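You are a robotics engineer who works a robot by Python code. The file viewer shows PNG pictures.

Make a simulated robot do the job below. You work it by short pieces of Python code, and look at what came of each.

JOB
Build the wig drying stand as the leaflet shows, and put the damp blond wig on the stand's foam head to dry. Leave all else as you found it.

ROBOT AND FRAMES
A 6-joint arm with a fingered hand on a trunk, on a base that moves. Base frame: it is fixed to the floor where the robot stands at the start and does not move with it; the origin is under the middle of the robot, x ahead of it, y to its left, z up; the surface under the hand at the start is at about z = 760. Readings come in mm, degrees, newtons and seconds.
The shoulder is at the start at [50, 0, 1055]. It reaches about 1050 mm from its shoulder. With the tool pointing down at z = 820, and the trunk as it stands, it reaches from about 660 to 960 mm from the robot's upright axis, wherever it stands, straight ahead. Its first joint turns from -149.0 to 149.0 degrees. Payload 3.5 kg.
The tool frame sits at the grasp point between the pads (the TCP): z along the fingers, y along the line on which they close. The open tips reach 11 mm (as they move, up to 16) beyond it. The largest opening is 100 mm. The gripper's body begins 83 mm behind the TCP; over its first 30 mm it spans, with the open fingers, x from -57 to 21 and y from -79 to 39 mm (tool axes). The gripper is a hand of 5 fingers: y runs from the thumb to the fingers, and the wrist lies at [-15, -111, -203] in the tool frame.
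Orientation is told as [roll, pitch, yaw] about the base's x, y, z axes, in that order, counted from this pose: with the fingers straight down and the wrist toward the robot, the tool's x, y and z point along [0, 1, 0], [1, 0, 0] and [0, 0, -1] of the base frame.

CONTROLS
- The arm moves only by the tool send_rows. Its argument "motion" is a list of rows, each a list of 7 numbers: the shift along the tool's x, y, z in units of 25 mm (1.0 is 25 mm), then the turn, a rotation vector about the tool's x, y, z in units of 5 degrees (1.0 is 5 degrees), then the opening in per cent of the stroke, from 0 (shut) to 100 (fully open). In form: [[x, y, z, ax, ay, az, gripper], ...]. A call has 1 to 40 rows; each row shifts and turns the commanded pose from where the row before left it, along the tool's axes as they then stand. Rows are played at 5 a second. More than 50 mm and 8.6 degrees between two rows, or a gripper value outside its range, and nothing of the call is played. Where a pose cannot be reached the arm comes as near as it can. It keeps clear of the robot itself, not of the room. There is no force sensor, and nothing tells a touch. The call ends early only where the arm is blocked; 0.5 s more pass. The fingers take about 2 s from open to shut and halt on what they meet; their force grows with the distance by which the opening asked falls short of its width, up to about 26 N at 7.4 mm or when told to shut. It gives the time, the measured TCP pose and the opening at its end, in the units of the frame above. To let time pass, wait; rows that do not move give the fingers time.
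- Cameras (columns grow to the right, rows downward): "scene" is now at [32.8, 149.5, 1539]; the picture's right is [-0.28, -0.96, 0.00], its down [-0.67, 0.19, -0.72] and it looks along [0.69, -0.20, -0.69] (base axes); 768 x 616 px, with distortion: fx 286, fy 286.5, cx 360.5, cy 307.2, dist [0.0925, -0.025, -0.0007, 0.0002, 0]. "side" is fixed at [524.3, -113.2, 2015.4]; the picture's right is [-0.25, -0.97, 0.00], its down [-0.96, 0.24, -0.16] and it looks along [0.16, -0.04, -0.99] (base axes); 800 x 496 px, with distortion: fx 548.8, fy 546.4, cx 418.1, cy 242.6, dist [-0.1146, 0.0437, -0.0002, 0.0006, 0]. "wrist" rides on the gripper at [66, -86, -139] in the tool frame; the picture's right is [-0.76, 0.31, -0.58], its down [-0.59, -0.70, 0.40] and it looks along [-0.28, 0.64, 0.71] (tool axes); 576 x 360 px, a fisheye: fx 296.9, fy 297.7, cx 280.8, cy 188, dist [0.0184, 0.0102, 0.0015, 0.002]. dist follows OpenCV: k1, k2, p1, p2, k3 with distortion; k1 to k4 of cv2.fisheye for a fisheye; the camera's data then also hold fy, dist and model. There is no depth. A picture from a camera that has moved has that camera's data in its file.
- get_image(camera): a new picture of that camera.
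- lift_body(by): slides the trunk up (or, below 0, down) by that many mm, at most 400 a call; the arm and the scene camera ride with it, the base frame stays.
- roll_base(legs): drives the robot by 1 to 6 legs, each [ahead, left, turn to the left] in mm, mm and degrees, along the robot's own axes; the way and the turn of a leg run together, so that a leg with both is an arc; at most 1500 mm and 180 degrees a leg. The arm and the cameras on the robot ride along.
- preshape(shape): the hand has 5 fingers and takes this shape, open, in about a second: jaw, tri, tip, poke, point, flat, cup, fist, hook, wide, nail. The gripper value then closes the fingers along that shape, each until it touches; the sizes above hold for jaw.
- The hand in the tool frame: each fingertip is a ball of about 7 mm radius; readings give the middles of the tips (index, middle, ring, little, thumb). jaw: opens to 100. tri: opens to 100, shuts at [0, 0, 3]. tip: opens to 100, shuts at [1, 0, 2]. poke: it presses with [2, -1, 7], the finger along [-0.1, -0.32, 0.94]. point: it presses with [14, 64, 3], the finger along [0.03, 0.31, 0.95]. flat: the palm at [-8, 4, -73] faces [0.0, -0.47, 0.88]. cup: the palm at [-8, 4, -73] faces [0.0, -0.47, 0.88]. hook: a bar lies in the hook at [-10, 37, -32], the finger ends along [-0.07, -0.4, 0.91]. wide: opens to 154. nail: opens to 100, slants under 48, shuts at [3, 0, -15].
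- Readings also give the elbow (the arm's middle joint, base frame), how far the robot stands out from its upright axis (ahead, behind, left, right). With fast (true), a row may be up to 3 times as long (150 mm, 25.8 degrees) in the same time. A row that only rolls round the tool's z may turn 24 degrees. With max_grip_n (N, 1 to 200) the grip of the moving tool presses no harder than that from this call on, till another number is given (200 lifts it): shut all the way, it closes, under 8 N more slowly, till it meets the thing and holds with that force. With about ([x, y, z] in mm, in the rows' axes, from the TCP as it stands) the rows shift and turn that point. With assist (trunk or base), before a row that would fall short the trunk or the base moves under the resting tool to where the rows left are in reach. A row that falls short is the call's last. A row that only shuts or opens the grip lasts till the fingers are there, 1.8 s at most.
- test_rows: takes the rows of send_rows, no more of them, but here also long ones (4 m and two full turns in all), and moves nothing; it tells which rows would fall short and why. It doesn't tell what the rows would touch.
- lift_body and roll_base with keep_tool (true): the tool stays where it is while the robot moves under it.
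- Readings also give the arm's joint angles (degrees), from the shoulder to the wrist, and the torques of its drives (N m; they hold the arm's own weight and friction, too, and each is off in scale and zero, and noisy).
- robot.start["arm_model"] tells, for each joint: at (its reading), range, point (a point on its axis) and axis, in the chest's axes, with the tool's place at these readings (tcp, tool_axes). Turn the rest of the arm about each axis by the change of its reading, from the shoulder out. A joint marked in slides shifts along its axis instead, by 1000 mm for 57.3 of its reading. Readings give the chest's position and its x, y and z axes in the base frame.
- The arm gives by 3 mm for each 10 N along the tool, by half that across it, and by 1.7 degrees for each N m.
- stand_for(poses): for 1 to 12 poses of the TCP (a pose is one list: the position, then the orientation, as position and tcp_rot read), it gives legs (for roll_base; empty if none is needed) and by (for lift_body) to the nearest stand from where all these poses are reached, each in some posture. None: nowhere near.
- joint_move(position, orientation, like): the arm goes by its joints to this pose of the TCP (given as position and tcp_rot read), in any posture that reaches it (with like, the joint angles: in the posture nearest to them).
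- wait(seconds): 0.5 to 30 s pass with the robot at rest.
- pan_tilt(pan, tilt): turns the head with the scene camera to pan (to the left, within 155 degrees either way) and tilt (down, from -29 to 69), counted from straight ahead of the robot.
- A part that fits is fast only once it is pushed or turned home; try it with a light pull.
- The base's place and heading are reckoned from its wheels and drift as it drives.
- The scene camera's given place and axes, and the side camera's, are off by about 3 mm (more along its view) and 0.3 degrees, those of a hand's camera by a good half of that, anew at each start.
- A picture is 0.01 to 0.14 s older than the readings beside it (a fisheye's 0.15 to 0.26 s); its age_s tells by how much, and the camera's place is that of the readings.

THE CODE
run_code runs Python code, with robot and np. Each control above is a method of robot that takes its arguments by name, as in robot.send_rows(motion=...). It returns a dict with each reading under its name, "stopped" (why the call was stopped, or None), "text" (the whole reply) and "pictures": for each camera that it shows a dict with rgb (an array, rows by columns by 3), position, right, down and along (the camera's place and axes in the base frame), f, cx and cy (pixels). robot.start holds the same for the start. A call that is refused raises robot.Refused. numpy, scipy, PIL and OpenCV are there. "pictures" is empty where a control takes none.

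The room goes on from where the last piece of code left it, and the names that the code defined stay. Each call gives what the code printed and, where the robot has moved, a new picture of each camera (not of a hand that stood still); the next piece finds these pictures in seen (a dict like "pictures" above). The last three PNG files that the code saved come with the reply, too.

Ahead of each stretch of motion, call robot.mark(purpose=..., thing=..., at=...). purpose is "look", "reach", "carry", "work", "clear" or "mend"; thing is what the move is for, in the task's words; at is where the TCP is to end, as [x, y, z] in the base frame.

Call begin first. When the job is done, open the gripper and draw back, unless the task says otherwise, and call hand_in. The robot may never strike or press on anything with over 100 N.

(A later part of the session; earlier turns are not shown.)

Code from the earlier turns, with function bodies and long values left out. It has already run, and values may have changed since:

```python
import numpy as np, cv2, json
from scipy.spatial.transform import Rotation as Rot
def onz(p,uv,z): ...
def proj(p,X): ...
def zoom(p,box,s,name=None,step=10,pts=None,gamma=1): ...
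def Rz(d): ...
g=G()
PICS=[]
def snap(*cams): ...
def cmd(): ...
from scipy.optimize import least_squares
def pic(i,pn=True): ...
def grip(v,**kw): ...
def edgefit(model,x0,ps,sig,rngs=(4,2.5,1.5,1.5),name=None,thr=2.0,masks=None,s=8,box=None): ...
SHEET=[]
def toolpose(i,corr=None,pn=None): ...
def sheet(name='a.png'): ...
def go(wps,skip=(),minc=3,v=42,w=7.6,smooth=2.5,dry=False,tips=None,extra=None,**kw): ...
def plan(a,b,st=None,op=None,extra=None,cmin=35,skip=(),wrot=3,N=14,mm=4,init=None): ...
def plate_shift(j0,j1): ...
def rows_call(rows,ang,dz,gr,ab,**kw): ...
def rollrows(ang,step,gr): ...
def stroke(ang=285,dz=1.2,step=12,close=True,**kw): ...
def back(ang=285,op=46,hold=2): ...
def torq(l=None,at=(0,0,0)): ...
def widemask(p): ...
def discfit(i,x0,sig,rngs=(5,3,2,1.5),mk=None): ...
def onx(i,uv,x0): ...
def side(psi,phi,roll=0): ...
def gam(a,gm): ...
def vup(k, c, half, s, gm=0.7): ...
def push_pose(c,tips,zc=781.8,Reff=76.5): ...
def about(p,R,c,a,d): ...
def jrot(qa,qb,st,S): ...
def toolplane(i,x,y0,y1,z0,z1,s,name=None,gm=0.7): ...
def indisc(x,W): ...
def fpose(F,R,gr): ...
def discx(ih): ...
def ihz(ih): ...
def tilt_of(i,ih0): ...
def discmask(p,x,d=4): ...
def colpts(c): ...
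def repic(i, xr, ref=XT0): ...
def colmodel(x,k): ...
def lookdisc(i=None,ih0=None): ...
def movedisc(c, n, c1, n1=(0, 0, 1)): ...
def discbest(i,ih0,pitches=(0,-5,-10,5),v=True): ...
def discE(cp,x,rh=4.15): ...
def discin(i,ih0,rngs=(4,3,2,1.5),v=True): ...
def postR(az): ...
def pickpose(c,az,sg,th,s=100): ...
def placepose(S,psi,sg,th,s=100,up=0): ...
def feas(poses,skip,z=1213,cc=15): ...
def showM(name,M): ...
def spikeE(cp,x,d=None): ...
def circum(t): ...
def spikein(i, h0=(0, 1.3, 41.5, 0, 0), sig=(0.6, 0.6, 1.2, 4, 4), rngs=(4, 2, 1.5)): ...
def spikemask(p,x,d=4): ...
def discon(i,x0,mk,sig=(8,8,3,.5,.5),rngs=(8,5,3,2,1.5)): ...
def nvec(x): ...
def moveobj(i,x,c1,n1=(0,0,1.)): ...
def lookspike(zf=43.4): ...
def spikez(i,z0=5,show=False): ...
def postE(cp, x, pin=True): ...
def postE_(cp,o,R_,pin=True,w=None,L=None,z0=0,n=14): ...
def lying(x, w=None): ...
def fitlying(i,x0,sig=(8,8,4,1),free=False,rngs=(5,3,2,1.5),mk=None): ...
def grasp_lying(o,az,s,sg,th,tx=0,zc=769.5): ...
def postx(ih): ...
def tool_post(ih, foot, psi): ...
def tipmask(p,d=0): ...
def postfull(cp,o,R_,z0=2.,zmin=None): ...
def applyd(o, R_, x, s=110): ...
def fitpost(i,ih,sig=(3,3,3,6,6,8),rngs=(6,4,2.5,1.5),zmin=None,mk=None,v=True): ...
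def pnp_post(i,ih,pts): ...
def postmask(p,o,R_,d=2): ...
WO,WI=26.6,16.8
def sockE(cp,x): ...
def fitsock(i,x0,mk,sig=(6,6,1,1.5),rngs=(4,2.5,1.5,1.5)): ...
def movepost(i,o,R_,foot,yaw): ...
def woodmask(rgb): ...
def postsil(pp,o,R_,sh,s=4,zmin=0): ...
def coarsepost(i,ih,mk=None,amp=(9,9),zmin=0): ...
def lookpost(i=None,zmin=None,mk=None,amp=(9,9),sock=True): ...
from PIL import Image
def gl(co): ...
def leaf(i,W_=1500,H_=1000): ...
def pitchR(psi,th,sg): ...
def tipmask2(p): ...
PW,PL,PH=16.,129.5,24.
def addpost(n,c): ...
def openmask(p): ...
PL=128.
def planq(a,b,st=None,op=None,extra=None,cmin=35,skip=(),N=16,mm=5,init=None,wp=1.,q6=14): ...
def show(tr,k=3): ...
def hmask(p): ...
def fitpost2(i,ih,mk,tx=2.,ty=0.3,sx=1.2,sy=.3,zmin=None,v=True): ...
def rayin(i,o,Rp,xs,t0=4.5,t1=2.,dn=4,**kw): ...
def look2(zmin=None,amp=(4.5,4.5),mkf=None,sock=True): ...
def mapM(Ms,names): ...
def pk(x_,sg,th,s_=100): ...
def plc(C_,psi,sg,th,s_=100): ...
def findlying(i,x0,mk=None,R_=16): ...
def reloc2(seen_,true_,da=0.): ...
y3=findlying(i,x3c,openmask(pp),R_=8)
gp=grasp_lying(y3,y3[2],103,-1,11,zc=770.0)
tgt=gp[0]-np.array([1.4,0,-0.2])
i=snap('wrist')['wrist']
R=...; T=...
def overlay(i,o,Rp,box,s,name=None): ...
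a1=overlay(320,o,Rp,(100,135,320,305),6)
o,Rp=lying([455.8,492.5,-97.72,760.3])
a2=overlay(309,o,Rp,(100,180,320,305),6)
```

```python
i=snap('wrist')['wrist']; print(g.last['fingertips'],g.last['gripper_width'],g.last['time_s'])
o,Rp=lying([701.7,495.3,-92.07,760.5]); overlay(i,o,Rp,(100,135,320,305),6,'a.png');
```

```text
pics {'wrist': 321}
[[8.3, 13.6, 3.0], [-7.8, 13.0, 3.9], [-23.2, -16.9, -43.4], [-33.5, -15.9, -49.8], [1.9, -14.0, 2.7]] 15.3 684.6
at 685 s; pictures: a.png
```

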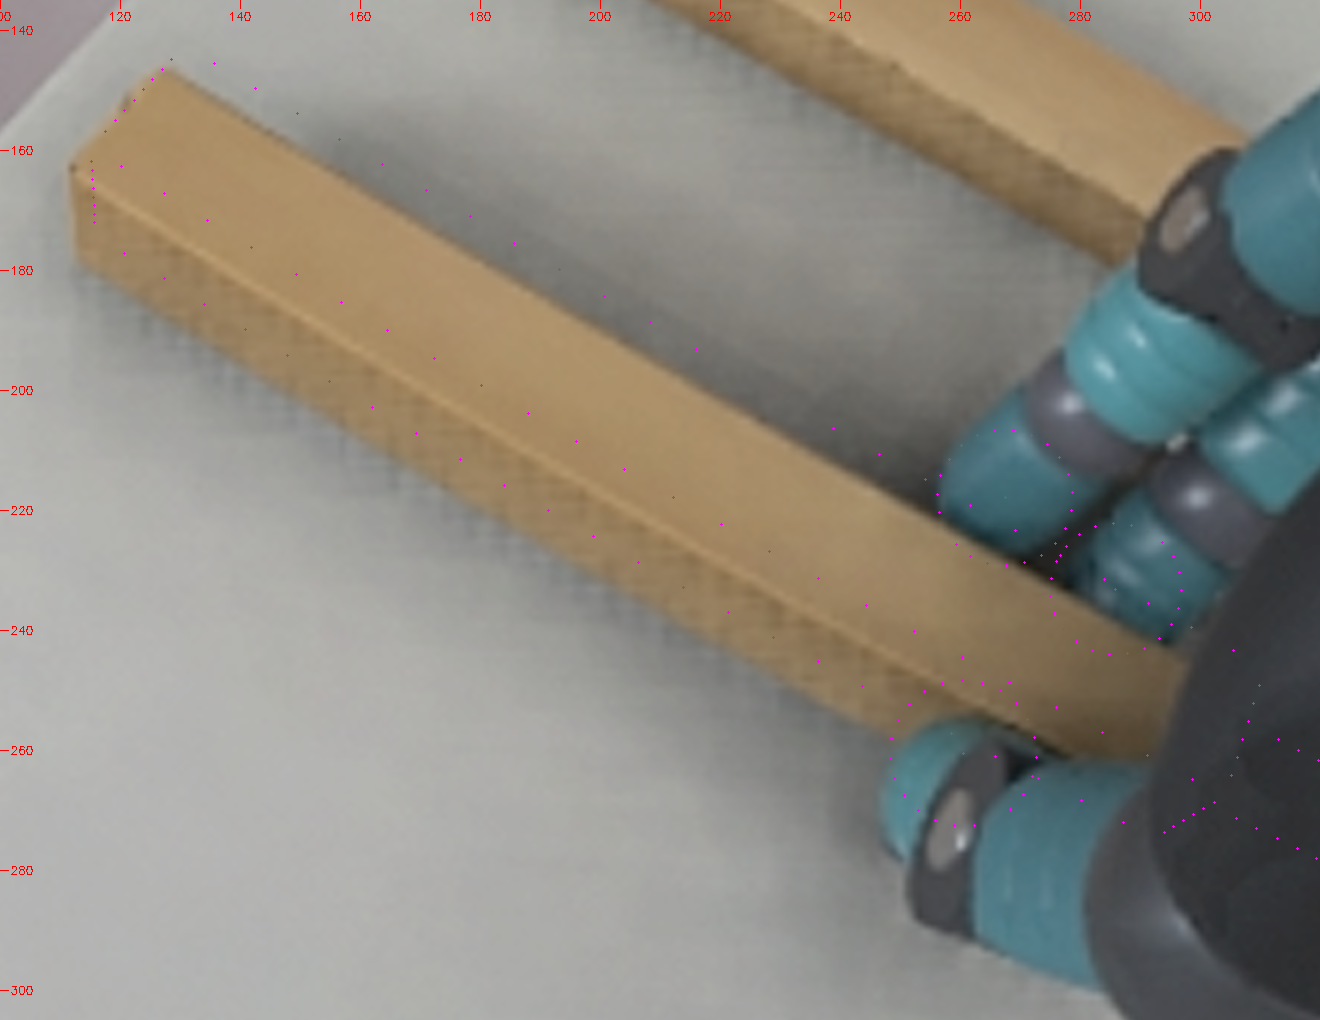

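```python
T,R=toolpose(i); o,Rp=lying([700.8,495.3,-92.07,760.5]); g.ih0=(R.T@(o-T),R.T@Rp); print(g.ih0)
pa,Ra=cmd(); ex=postx(g.ih0)
hv=tool_post(g.ih0,(474,-251.3,830),-91); hv2=(hv[0]+[0,0,28],hv[1]); up=(pa+[-6,0,45],Ra); print(hv[0],hv[1].round(2))
pth=plan(up,hv2,op=16,extra=ex,cmin=40,N=18)
wps=[(up[0],Ra,0,18)]+[(p_,R_,0) for p_,R_ in pth]+[(hv[0],hv[1],0,14)]
g.hold=2; tr=go(wps,dry=True,extra=ex,skip=('table',),w=6.5); show(tr,2)
print([ (np.round(t[0]+t[1]@g.ih0[0]).astype(int).tolist()) for t in tr[::2]])
```

```text
(array([102.17,  -0.62,  25.48]), array([[ 0.19, -0.  , -0.98],
       [-0.01, -1.  ,  0.  ],
       [-0.98,  0.  , -0.19]]))
[ 474.36 -245.61  935.14] [[ 0.01  1.   -0.02]
 [ 0.19 -0.02 -0.98]
 [-0.98  0.   -0.19]]
plan cost 4.2 viol 0.1 [  8. 129. 165.  10.  49.   5.  -9. -13.  10.   4.  -4.   6.  21. -14.  10.]
rows 34 margin 3.7 jump 14 qmin [  -8.   65.    0.    1. -134.  -56.  -21.] qmax [ 37.  91.   0.  10.  29. -21.  55.] {'leaflet': 38, 'struts': 44, 'tray': 69, 'sockets': 10, 'rail2': 37}
[[696, 391, 777], [692, 391, 804], [679, 388, 861], [658, 376, 938], [639, 346, 999], [627, 307, 1024], [615, 266, 1037], [601, 221, 1045], [586, 169, 1050], [568, 110, 1053], [546, 40, 1053], [522, -38, 1047], [501, -115, 1031], [484, -188, 999], [475, -239, 961], [474, -246, 938], [474, -246, 935]]
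[[5, -30, 10], [5, -32, 11], [15, -31, -1], [29, -29, -19], [18, -30, -16], [-3, -36, -4], [-18, -43, 1], [-31, -49, 3], [-41, -54, 2], [-52, -56, 1], [-63, -56, -1], [-74, -51, 0], [-85, -42, 5], [-101, -29, 20], [-126, -22, 46], [-133, -22, 54], [-134, -22, 55]]
[[699, 496, 771], [695, 496, 799], [675, 493, 860], [645, 481, 938], [627, 450, 984], [621, 406, 989], [613, 356, 983], [601, 298, 974], [585, 231, 965], [563, 155, 958], [536, 64, 951], [507, -31, 943], [484, -119, 927], [474, -196, 895], [474, -246, 856], [474, -251, 833], [474, -251, 830]]
at 685 s; pictures: none, as the robot has not moved
```

```python
robot.mark(purpose='carry',thing='third wooden post to the front left socket',at=list(map(float,hv[0]-[0,0,54])))
go(wps,extra=ex,skip=('table',),w=6.5)
g.xs=np.array([474.3,-251.3,816,-1.])
def trimask(p):
    m=np.zeros(p['rgb'].shape[:2],np.uint8)
    cv2.fillPoly(m,[np.array([(243,262),(248,248),(264,244),(280,251),(292,252),(296,244),(276,236),(254,222),(256,205),(290,165),(338,145),(352,115),(400,114),(576,170),(576,360),(430,360),(392,290),(328,310),(314,318),(298,315),(284,303),(262,295),(248,288)],np.int32)],1); return m
i=snap('wrist')['wrist']; pp=pic(i); zoom(pp,(60,100,300,300),5,'a.png',20,pts=proj(pp,sockE(pp['position'],g.xs)[:,:3]),gamma=.8); print(g.last['fingertips'])
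```

```text
rows 34 margin 3.7 jump 14 qmin [  -8.   65.    0.    1. -134.  -56.  -21.] qmax [ 37.  91.   0.  10.  29. -21.  55.] {'leaflet': 38, 'struts': 44, 'tray': 69, 'sockets': 10, 'rail2': 37}
t 691.5 at [ 474.2 -246.2  934.7] err [-0.2 -0.6 -0.4] rerr [ 0.2  -0.09  0.12] w 11.1 F [-2.9  2.9 -0.1] t6 -0.11
pics {'wrist': 322}
[[7.8, 12.0, 2.5], [-8.6, 11.7, 2.4], [-23.2, -18.5, -54.6], [-32.4, -16.6, -63.0], [0.0, -14.7, 3.0]]
at 692 s; pictures: scene, wrist, side, a.png
```

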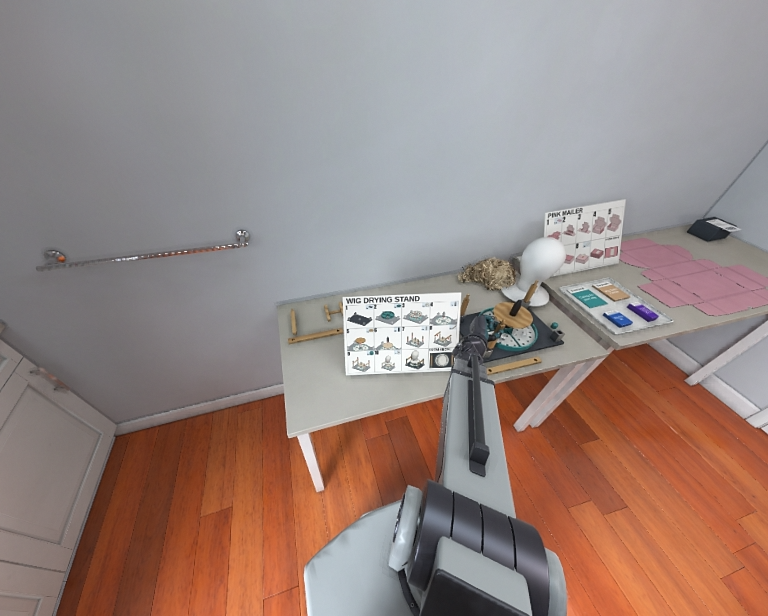

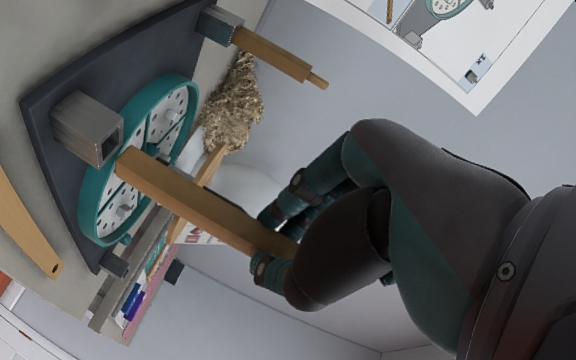

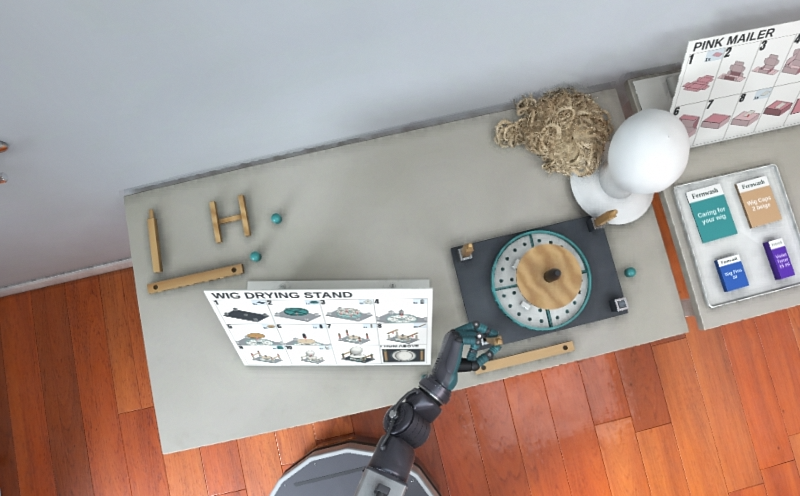

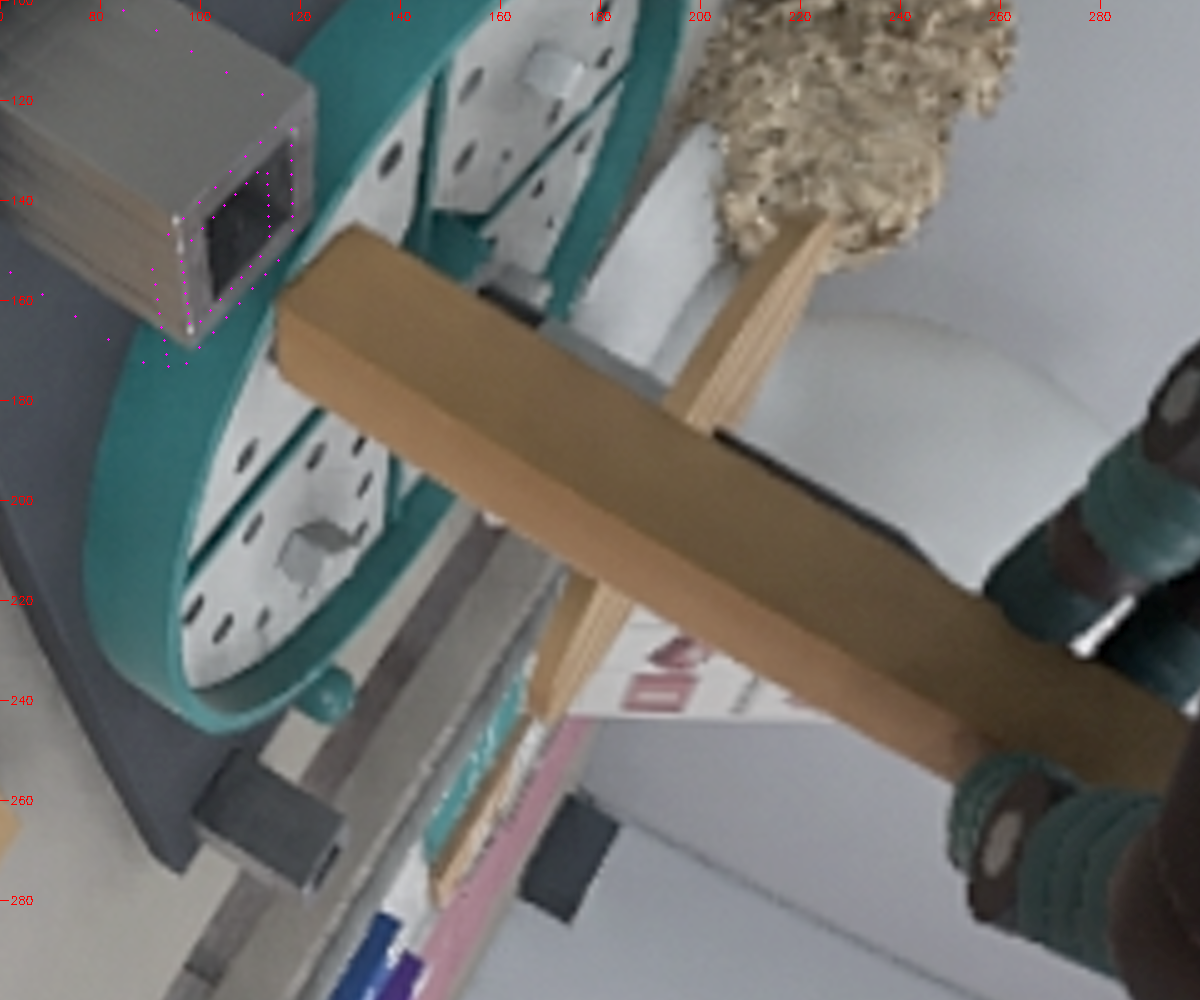

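```python
def pnpsock(i,pts,x0):
    pp=pic(i)
    def f(x): return np.r_[np.concatenate([proj(pp,(np.array(x[:3])+Rz(x[3]+1e-9)@np.array([a_*WO/2,b_*WO/2,0]))[None]).ravel()-u for (a_,b_),u in pts]),(x[2]-816)*.5,(x[3]+1)*.5]
    s=least_squares(f,x0); print('pnp',s.x.round(2),np.abs(s.fun).max().round(2)); return s.x
g.xs=pnpsock(i,[((-1,1),(95.3,143.3)),((1,1),(122.7,117.8)),((-1,-1),(98,169.5))],g.xs)
def look2(i=None,zmin=None,amp=(4.5,4.5),mkf=None,sock=True,ty=0.,tx=2.):
    i=snap('wrist')['wrist'] if i is None else i; SHEET.clear(); pp=pic(i); mk=(mkf or (trimask if g.shape=='tri' else hmask))(pp); h=coarsepost(i,g.ih0,mk,amp,zmin or 0)
    o,Rp,h=fitpost(i,h,rngs=(2,1.5,1.5),sig=(1.5,1.5,1.5,2,2,4),mk=mk,zmin=zmin); SHEET.clear(); o,Rp,h=fitpost2(i,h,mk,zmin=zmin,ty=ty,tx=tx); xs=g.xs
    if sock: xs=fitsock(i,g.xs,mk|postmask(pp,o,Rp,1),rngs=(3,2,1.5,1.5),sig=(3,3,1,1))
    sheet('b.png'); dr=xs[:3]-np.array(pp['position']); print('foot - socket',(o-xs[:3]).round(2),'ray',(dr/np.linalg.norm(dr)).round(2)); g.i=i; g.ihp=h; return o,Rp,xs
o,Rp,xs_=look2(i)
```

```text
pnp [ 480.1  -252.44  814.83   -1.87] 0.6
coarse [-3.   0.  -1.5 -0.2 -1.2 -1. ] 2844
322 post foot [ 472.92 -248.12  830.07] lean [-0.16 -1.77] yaw -2.1 n 68 rms 0.35 d [ 3.5  1.2  1.9  0.2 -0.4 -0.2] sd [1.26 0.69 0.37 0.55 0.97 0.41] tips in post [[4.2, -13.4, 96.5], [2.0, 13.3, 104.0]]
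322 post foot [ 472.85 -247.98  830.14] lean [-0.18 -1.71] yaw -2.0 n 68 rms 0.34 tips in post [[4.0, -13.5, 96.4], [1.8, 13.2, 103.9]] ih [102.2  -1.8  21.9]
322 socket [ 479.57 -250.97  815.71   -1.95] n 72 rms 0.29 [0.35 0.58 0.31 0.57]
foot - socket [-6.72  2.99 14.43] ray [ 0.45 -0.79 -0.41]
at 692 s; pictures: b.png
```

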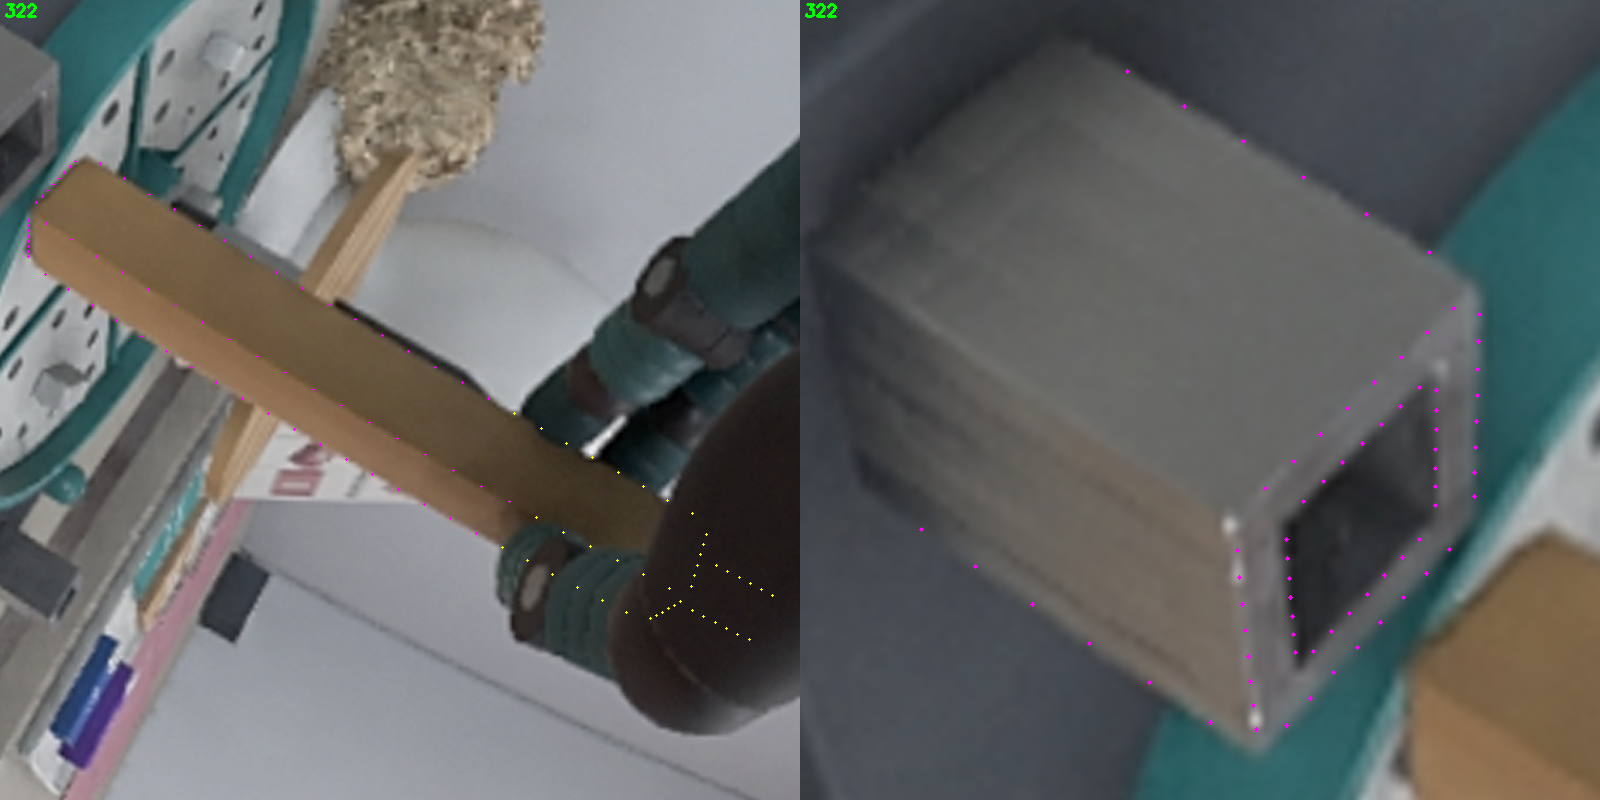

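```python
g.ih0=g.ihp; g.xs=xs_.copy(); pb,Rb=movepost(g.i,o,Rp,xs_[:3]+[-.5,1,3.5],-1.7); g.hold=2
go([(pb,Rb,0,5)],skip=('sockets',),w=3,smooth=1)
o,Rp,xs_=look2()
```

```text
rows 6 margin 21.6 jump 1 qmin [  37.   64.    0.    4. -137.  -24.   55.] qmax [  37.   65.    0.    4. -134.  -23.   57.] {'leaflet': 27, 'struts': 69, 'capA': 69}
t 692.8 at [ 480.5 -245.2  922.7] err [-0.4 -0.8 -1.4] rerr [ 0.22 -0.03 -0.23] w 10.8 F [-3.3  3.3  2.9] t6 0.01
pics {'wrist': 323}
coarse [-2.5  0.   0.   0.8 -0.7  3. ] 2773
323 post foot [ 477.93 -250.13  818.9 ] lean [-0.1   0.35] yaw -0.9 n 66 rms 0.45 d [ 3.3  1.1  0.6 -0.9  1.1 -1.9] sd [1.25 0.61 0.5  0.57 1.11 0.39] tips in post [[3.1, -14.7, 95.7], [1.4, 12.0, 103.3]]
323 post foot [ 477.54 -249.36  819.11] lean [ 0.44 -0.71] yaw -0.9 n 66 rms 0.45 tips in post [[4.1, -14.2, 95.6], [2.5, 12.6, 103.0]] ih [101.5  -3.1  21.1]
323 socket [ 477.88 -250.82  815.05   -1.63] n 49 rms 0.25 [0.38 0.68 0.31 0.67]
foot - socket [-0.34  1.45  4.06] ray [ 0.44 -0.83 -0.35]
at 693 s; pictures: scene, wrist, side, b.png
```

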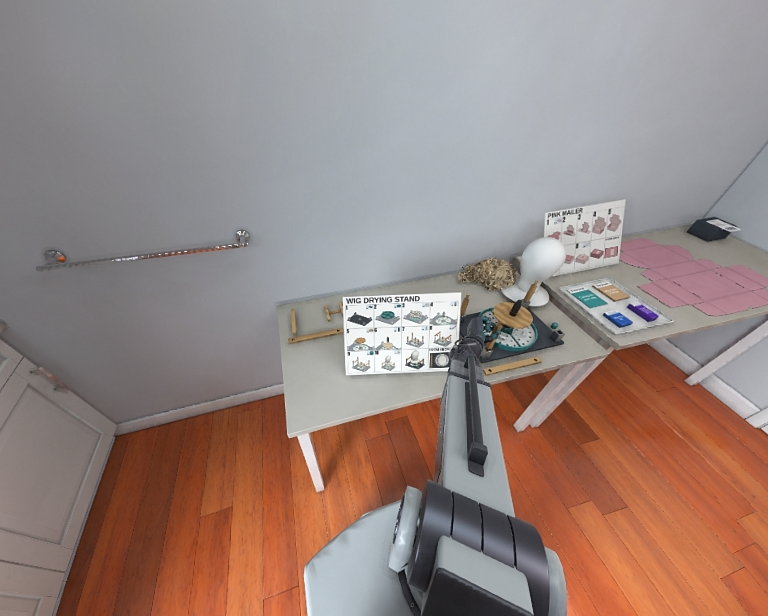

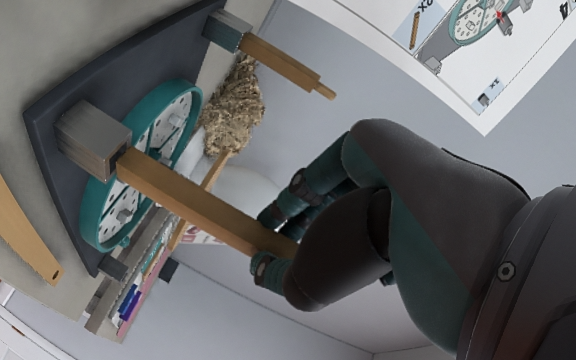

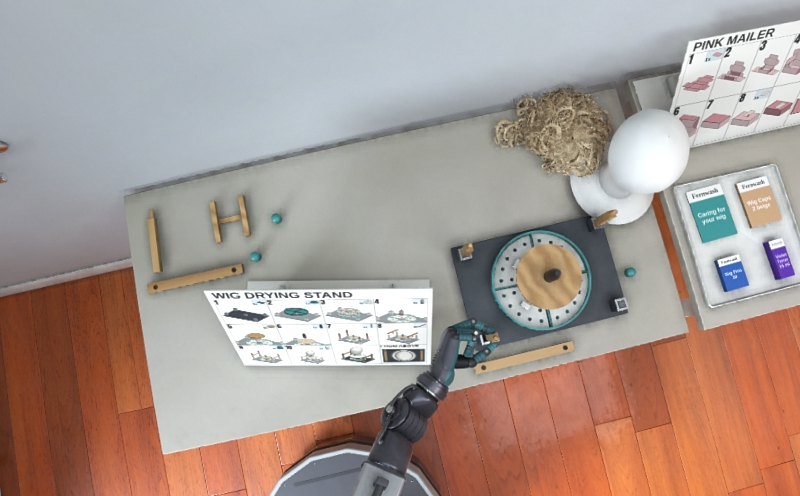

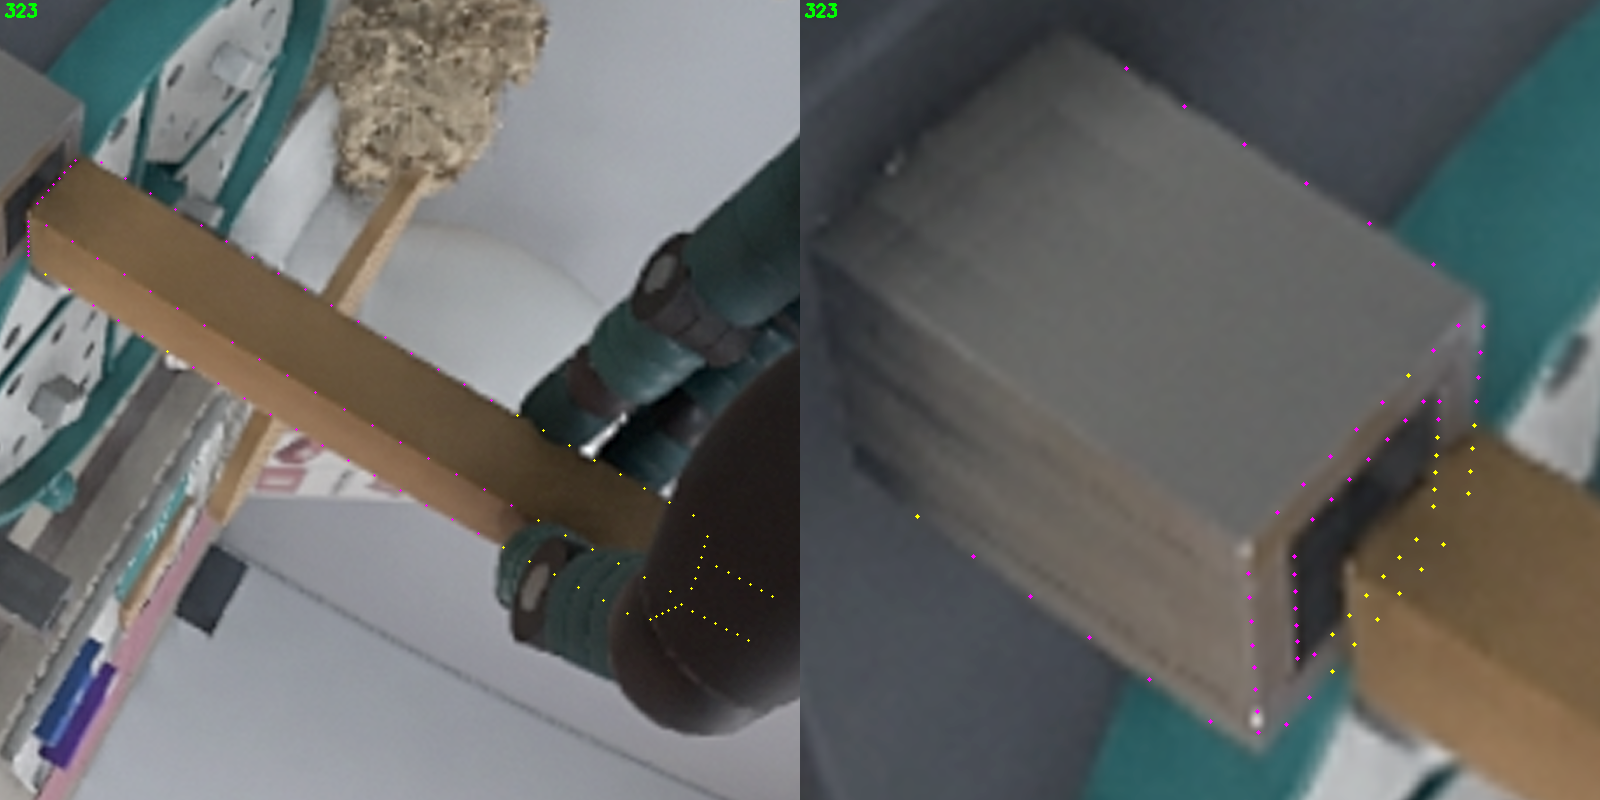

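```python
g.ih0=g.ihp; g.xs=xs_.copy(); g.hold=2
rayin(g.i,o,Rp,xs_,t0=3,t1=1.6,dn=4.5)
i=snap('wrist')['wrist']; Image.fromarray(np.hstack([zoom(pic(k),(95,125,150,190),12,None,10,gamma=.8) for k in (g.i,i)])).save('a.png'); print(g.last['fingertips'])
```

```text
rows 9 margin 24.6 jump 1 qmin [  36.   63.    0.    4. -138.  -26.   58.] qmax [  37.   64.    0.    5. -137.  -25.   59.] {'leaflet': 24, 'struts': 62, 'capA': 58}
t 694.8 at [ 481.3 -246.6  914.9] err [ 0.4 -1.1 -0.3] rerr [-0.18 -0.17 -0.05] w 8.4 F [-2.5  2.2  3. ] t6 0.02
pics {'wrist': 324}
[[8.0, 9.0, 3.0], [-9.7, 9.5, 2.9], [-23.2, -18.5, -54.6], [-32.4, -16.6, -63.0], [0.8, -11.2, 2.0]]
at 695 s; pictures: scene, wrist, side, a.png
```

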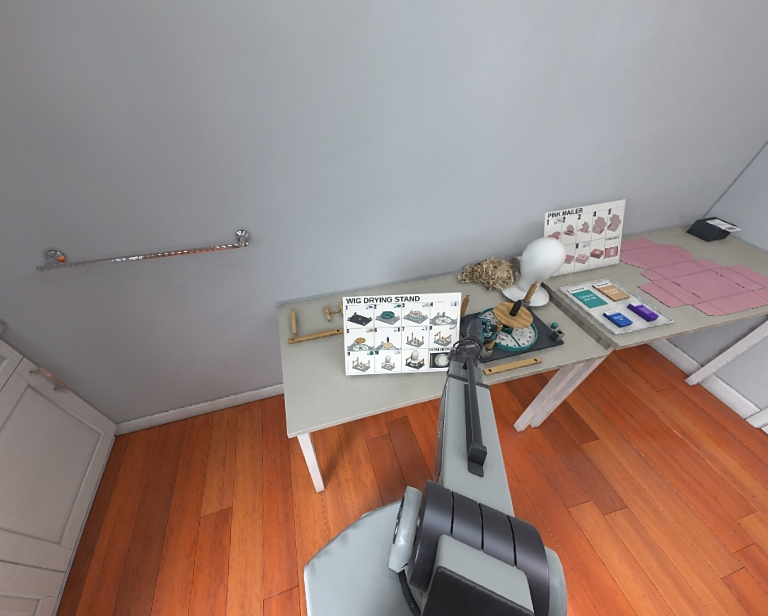

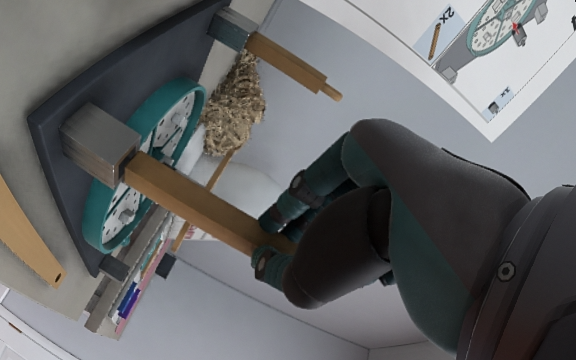

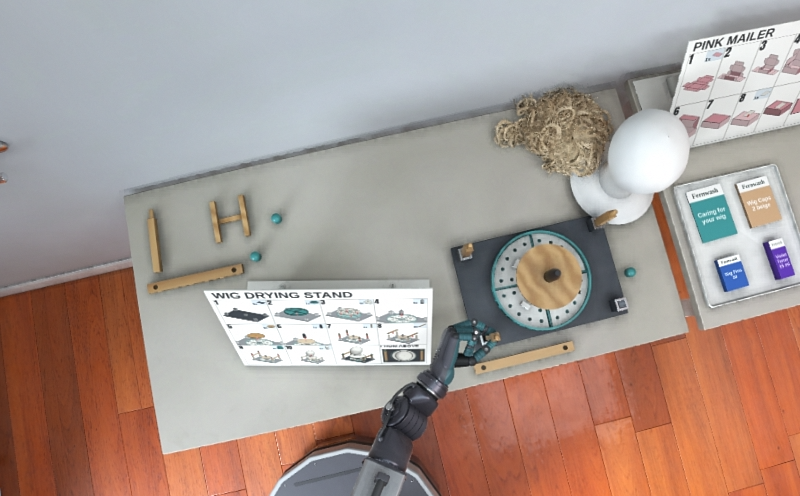

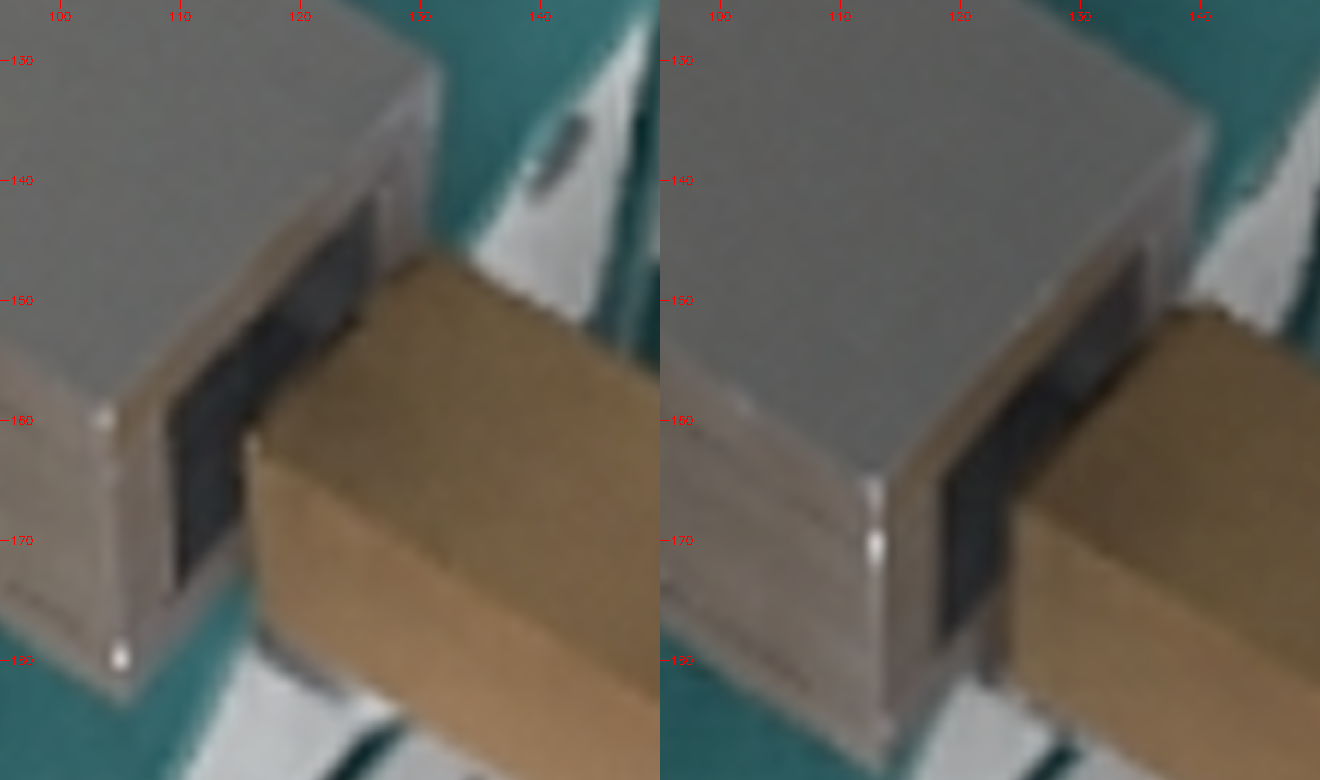

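```python
ih=g.ih0; g.ih0=(ih[0]+ih[1][:,2]*7,ih[1])
o,Rp,xs_=look2(i)
ids=snap('side','scene'); ims=[]
for k in ('side','scene'):
    p_=pic(ids[k]); off=np.array([474.3,-251.3,0])-[xs_[0],xs_[1],0]; X_=np.array([o+Rp[:,2]*s_+(off if k=='side' else 0) for s_ in (0,PL,PL+PH)]); u=np.round(proj(p_,X_[1:2]).ravel()); ims.append(zoom(p_,(u[0]-28,u[1]-24,u[0]+28,u[1]+32),14,None,10,pts=proj(p_,X_),gamma=.7))
Image.fromarray(np.hstack(ims)).save('c.png')
pp=pic(i)
for nm,u in dict(hole_n=(118.3,164.8),hole_a=(135.3,145.5),hole_b=(118.5,179),foot_n=(124.3,167),foot_a=(139.3,150),foot_b=(124,182)).items(): print(nm,onz(pp,u,815.3).round(1),onz(pp,u,819.3).round(1))
```

```text
coarse [ 0.5  0.   0.   0.  -2.6  5. ] 2669
324 post foot [ 471.04 -232.01  823.9 ] lean [ 4.07 -7.19] yaw 9.5 n 53 rms 0.63 d [ 6.3 -0.2  4.1  3.6 -5.4  6. ] sd [1.55 0.67 0.37 0.36 0.97 0.86] tips in post [[-8.2, -12.1, 85.4], [-3.4, 8.1, 90.8]]
324 post foot [ 467.31 -222.93  826.05] lean [  7.49 -15.53] yaw 8.2 n 56 rms 0.48 tips in post [[-4.3, -11.3, 86.8], [1.0, 9.1, 90.7]] ih [ 91.1 -15.7 -10.2]
324 socket [ 476.62 -251.97  815.56   -0.48] n 32 rms 0.50 [0.78 1.64 0.61 1.14]
foot - socket [-9.31 29.04 10.5 ] ray [ 0.42 -0.86 -0.3 ]
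pics {'side': 325, 'scene': 326}
hole_n [ 473.3 -243.7  815.3] [ 468.  -232.9  819.3]
hole_a [ 490.2 -244.1  815.3] [ 483.6 -233.3  819.3]
hole_b [ 473.4 -260.   815.3] [ 468.1 -248.   819.3]
foot_n [ 479.4 -254.2  815.3] [ 473.7 -242.6  819.3]
foot_a [ 495.6 -255.2  815.3] [ 488.7 -243.5  819.3]
foot_b [ 479.4 -272.9  815.3] [ 473.7 -260.   819.3]
at 695 s; pictures: b.png, c.png
```

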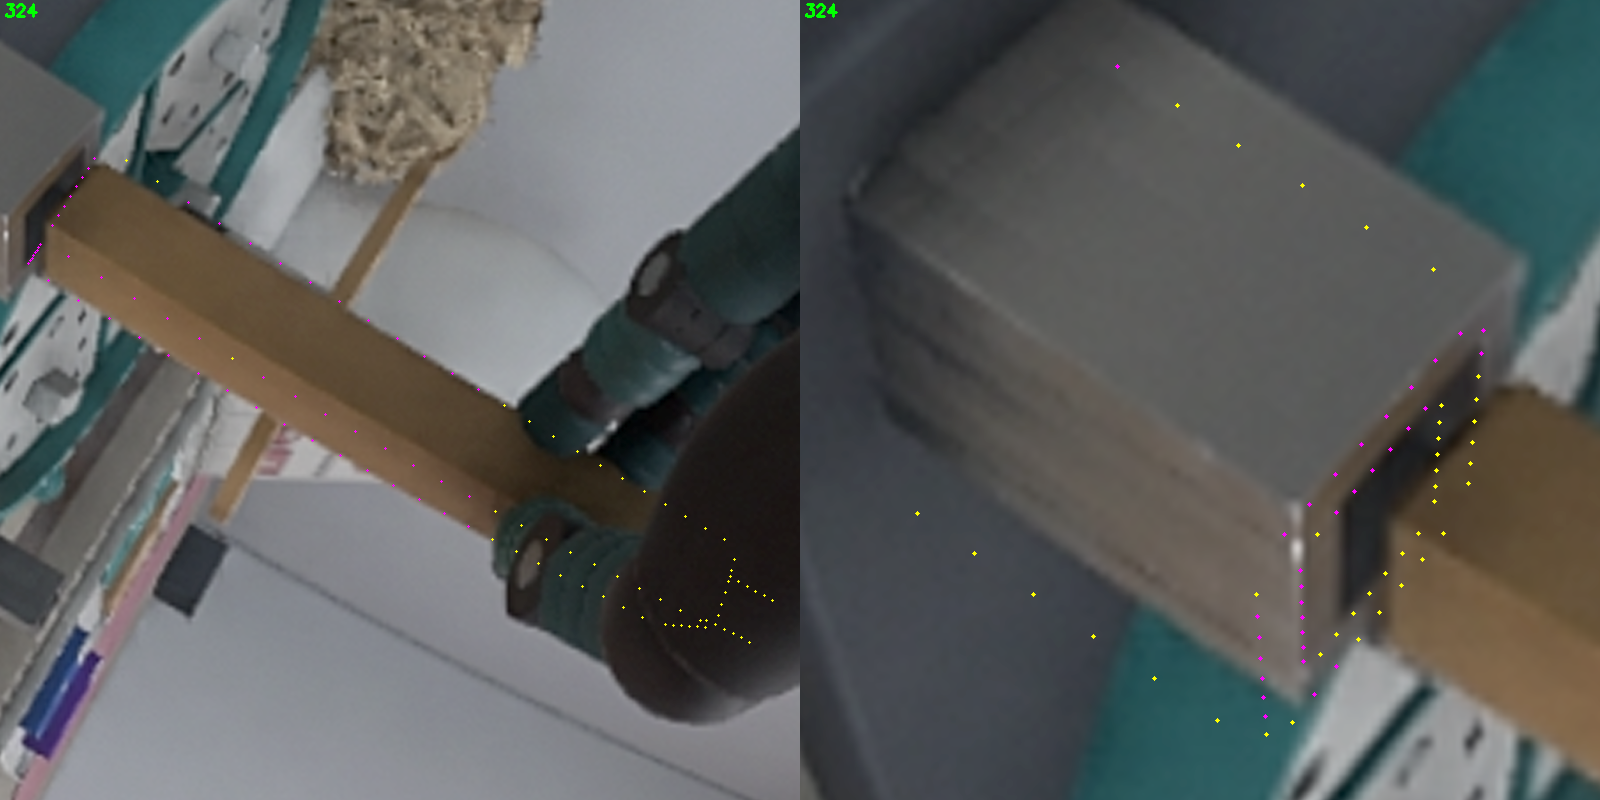

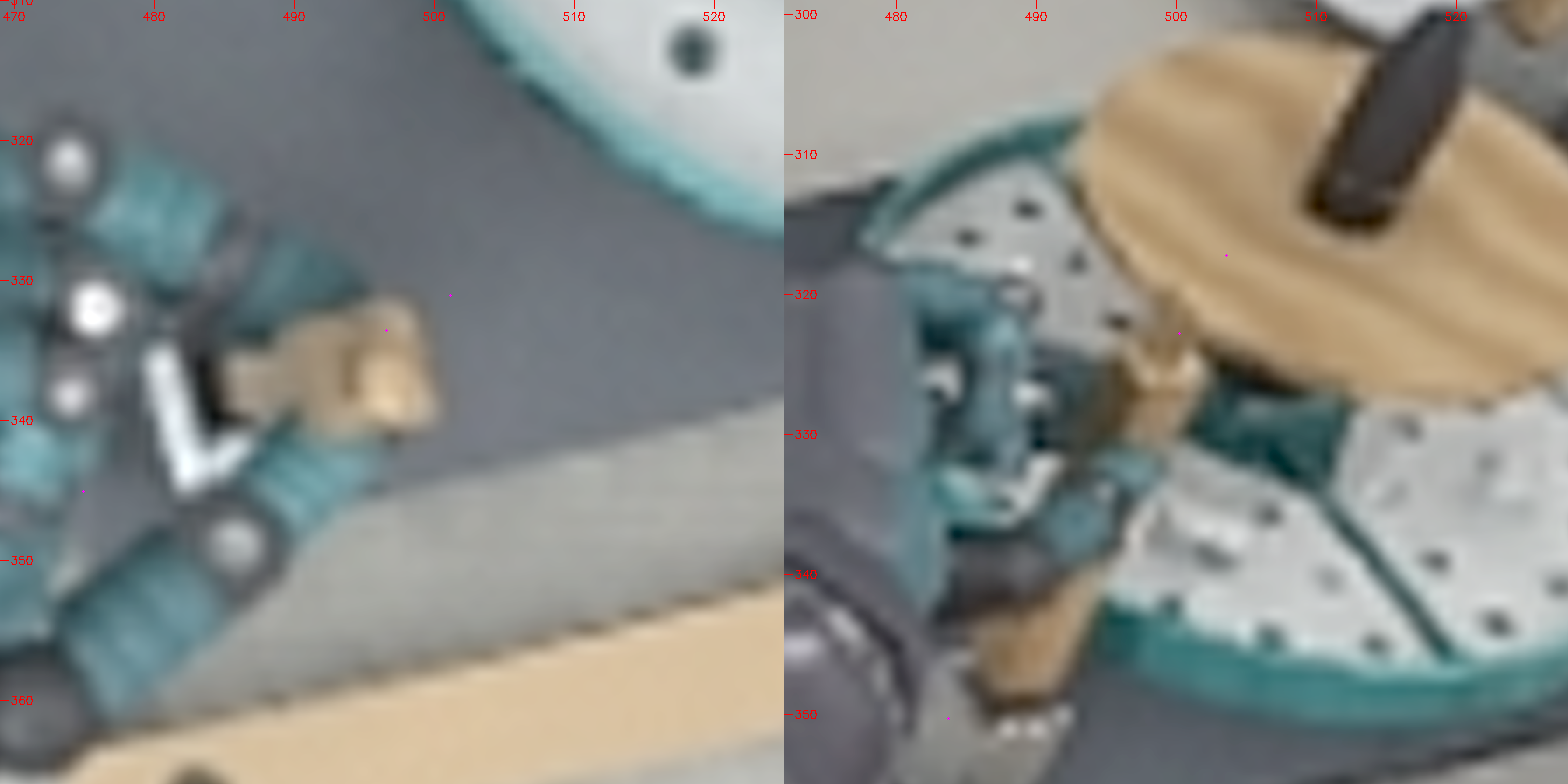

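```python
PW=16.; pp=pic(324); SHEET.clear(); mk=trimask(pp); T,R=toolpose(324)
xs0=pnpsock(324,[((-1,1),(112.8,165.3)),((1,1),(140.6,135)),((-1,-1),(113.3,189.3))],g.xs)
def fitfoot(i,o,Rp,mk,sig=(3,3,.1,3,3,3),rngs=(2,1.5,1.5)):
    pp=pic(i); T,R=toolpose(i); E0=postfull(pp['position'],o,Rp,z0=.7)
    def pose(x): return o+x[:3],Rot.from_rotvec(np.radians(x[3:])).as_matrix()@Rp
    def model(x,k): o2,R2=pose(x); return np.c_[E0[:,:3]@R2.T+o2,E0[:,3:6]@R2.T,E0[:,6]]
    x=edgefit(model,np.zeros(6),[pp],sig,rngs=rngs,box=800,masks=[mk],thr=1.5); o2,R2=pose(x); h=(R.T@(o2-T),R.T@R2)
    print(i,'foot',o2.round(2),'lean',np.degrees(R2[:2,2]).round(2),'yaw %.1f'%((np.degrees(np.arctan2(R2[1,0],R2[0,0]))+45)%90-45),'rms %.2f'%g.fit['rms'],'tips',((np.array(PICS[i]['tips'])[[0,1,4]]-h[0])@h[1]).round(1).tolist(),g.fit['sd'].round(2)); return o2,R2,h
xs1=fitsock(324,xs0,mk|(cv2.dilate((woodmask(pp['rgb'])>.6).astype(np.uint8),np.ones((3,3),np.uint8))),rngs=(1.5,1.5),sig=(3,3,1,1))
fn=onz(pp,(124.3,167),xs1[2]+.7); o=np.r_[fn[:2]+[8,-8],xs1[2]]; mid=T+R@np.array([0,-1,7.]); z_=(mid-o)/np.linalg.norm(mid-o); Rb_=R@g.ihp[1]
Rp=Rot.align_vectors([z_],[np.array([0,0,1.])])[0].as_matrix()@Rz(89); print(o,np.degrees(z_[:2]))
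o,Rp,h=fitfoot(324,o,Rp,mk); print('foot - socket',o-xs1[:3]); sheet('b.png')
for nm,u,z in (('top',(496.3,336.7),945),('pin',(497.2,337.3),966),('footedge',(484.7,337.3),816),('holeedge',(481.9,337.8),816)): print(nm,onz(pic(325),u,z).round(1))
```

```text
pnp [ 481.36 -251.66  815.27   -1.43] 0.36
324 socket [ 480.86 -250.56  815.98   -1.81] n 52 rms 0.36 [0.36 0.66 0.26 0.63]
[ 485.45 -258.19  815.98] [-3.13  2.77]
324 foot [ 485.39 -258.93  816.49] lean [-1.65  3.54] yaw -4.1 rms 0.38 tips [[5.2, -7.2, 90.5], [1.8, -8.1, 107.8], [3.9, 12.8, 98.1]] [0.55 1.08 0.32 0.93 0.5  0.42]
foot - socket [ 4.53 -8.37  0.51]
top [ 475.9 -255.3  945. ]
pin [ 475.3 -253.9  966. ]
footedge [ 475.3 -248.   816. ]
holeedge [ 475.8 -241.9  816. ]
at 695 s; pictures: b.png
```

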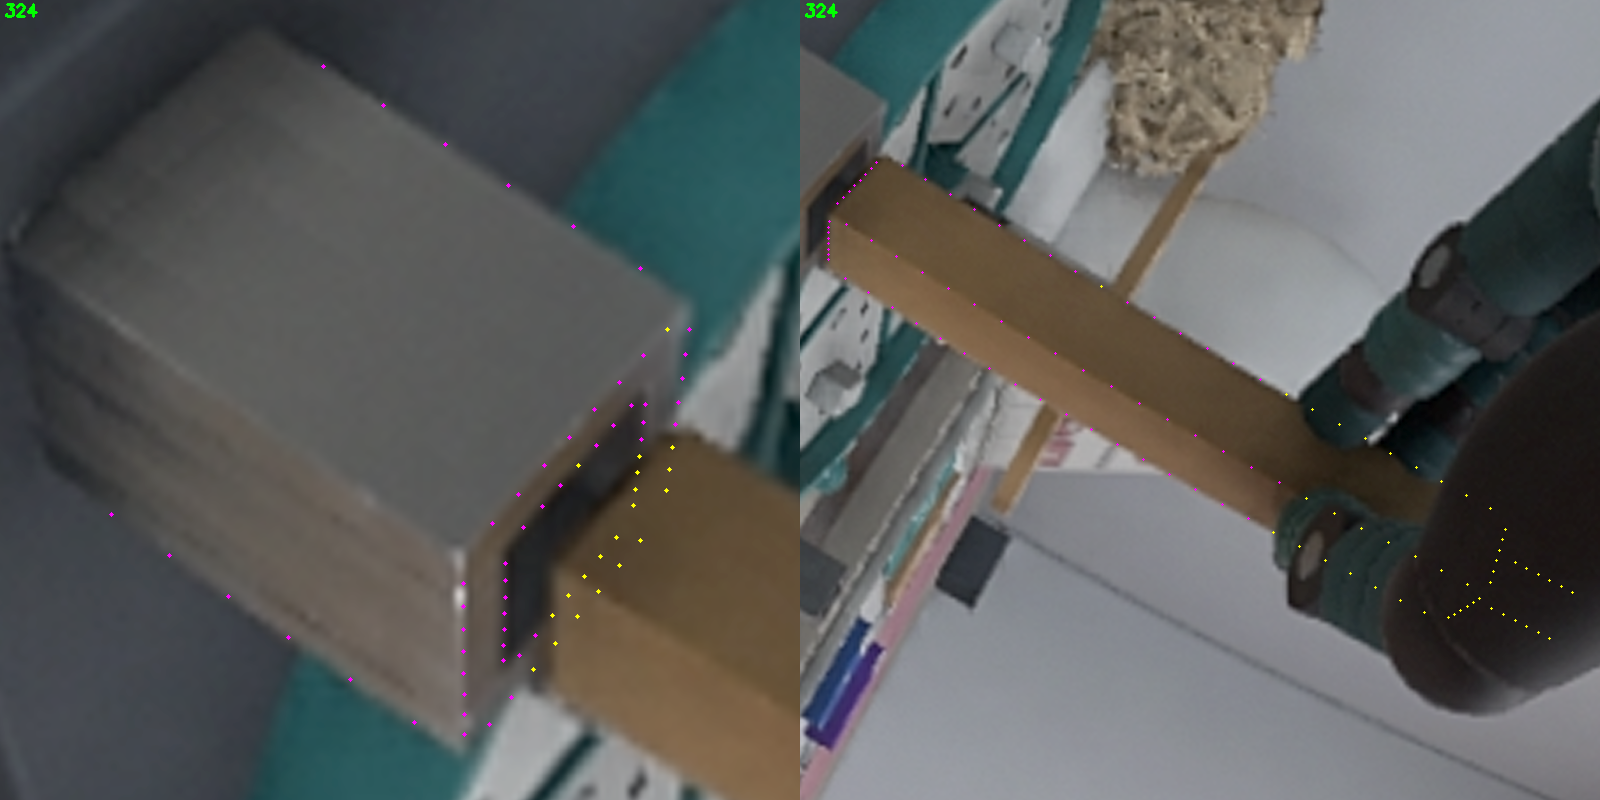

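```python
cp=np.array(pp['position']); dr=xs1[:3]-cp; dr/=np.linalg.norm(dr); print(dr)
o1=o-dr*1.2; z_=np.array([np.radians(-1.4),np.radians(2.2),1]); z_/=np.linalg.norm(z_); Rp1=Rot.align_vectors([z_],[np.array([0,0,1.])])[0].as_matrix()@Rz(87)
g.ih0=(R.T@(o1-T),R.T@Rp1); g.xs=xs1.copy()
pa,Ra=cmd(); pb,Rb=movepost(324,o1,Rp1,xs1[:3]+[0,0,.6]-dr*5,-1.7); print(pb-pa)
robot.mark(purpose='mend',thing='third wooden post (foot caught on the socket rim)',at=list(map(float,pb)))
g.hold=2; go([(pa+[0,0,2.5],Ra,0,2.5),(pb+[0,0,.5],Rb,0,4),(pb,Rb,0,4)],skip=('sockets',),w=2,smooth=0)
ids=snap('wrist','side'); i=ids['wrist']; print(g.last['fingertips'])
Image.fromarray(np.hstack([zoom(pic(i),(100,130,155,195),12,None,10,gamma=.8),zoom(pic(ids['side']),(472,324,504,350),30,None,5,gamma=.8)])).save('a.png')
```

```text
[ 0.44 -0.85 -0.3 ]
[-3.97  7.79  1.64]
rows 6 margin 22.4 jump 1 qmin [  37.   63.    0.    4. -138.  -26.   57.] qmax [  37.   64.    0.    5. -136.  -23.   58.] {'leaflet': 25, 'struts': 63, 'capA': 60}
t 696.1 at [ 477.  -237.4  916.1] err [ 0.1  0.2 -0.7] rerr [-0.24 -0.34 -0.26] w 4.7 F [-2.2  2.6  3. ] t6 0.03
pics {'wrist': 327, 'side': 328}
[[9.2, 9.3, 2.5], [-9.7, 9.5, 2.9], [-23.2, -18.5, -54.6], [-32.4, -16.6, -63.0], [1.2, -11.6, 2.8]]
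at 696 s; pictures: scene, wrist, side, a.png
```

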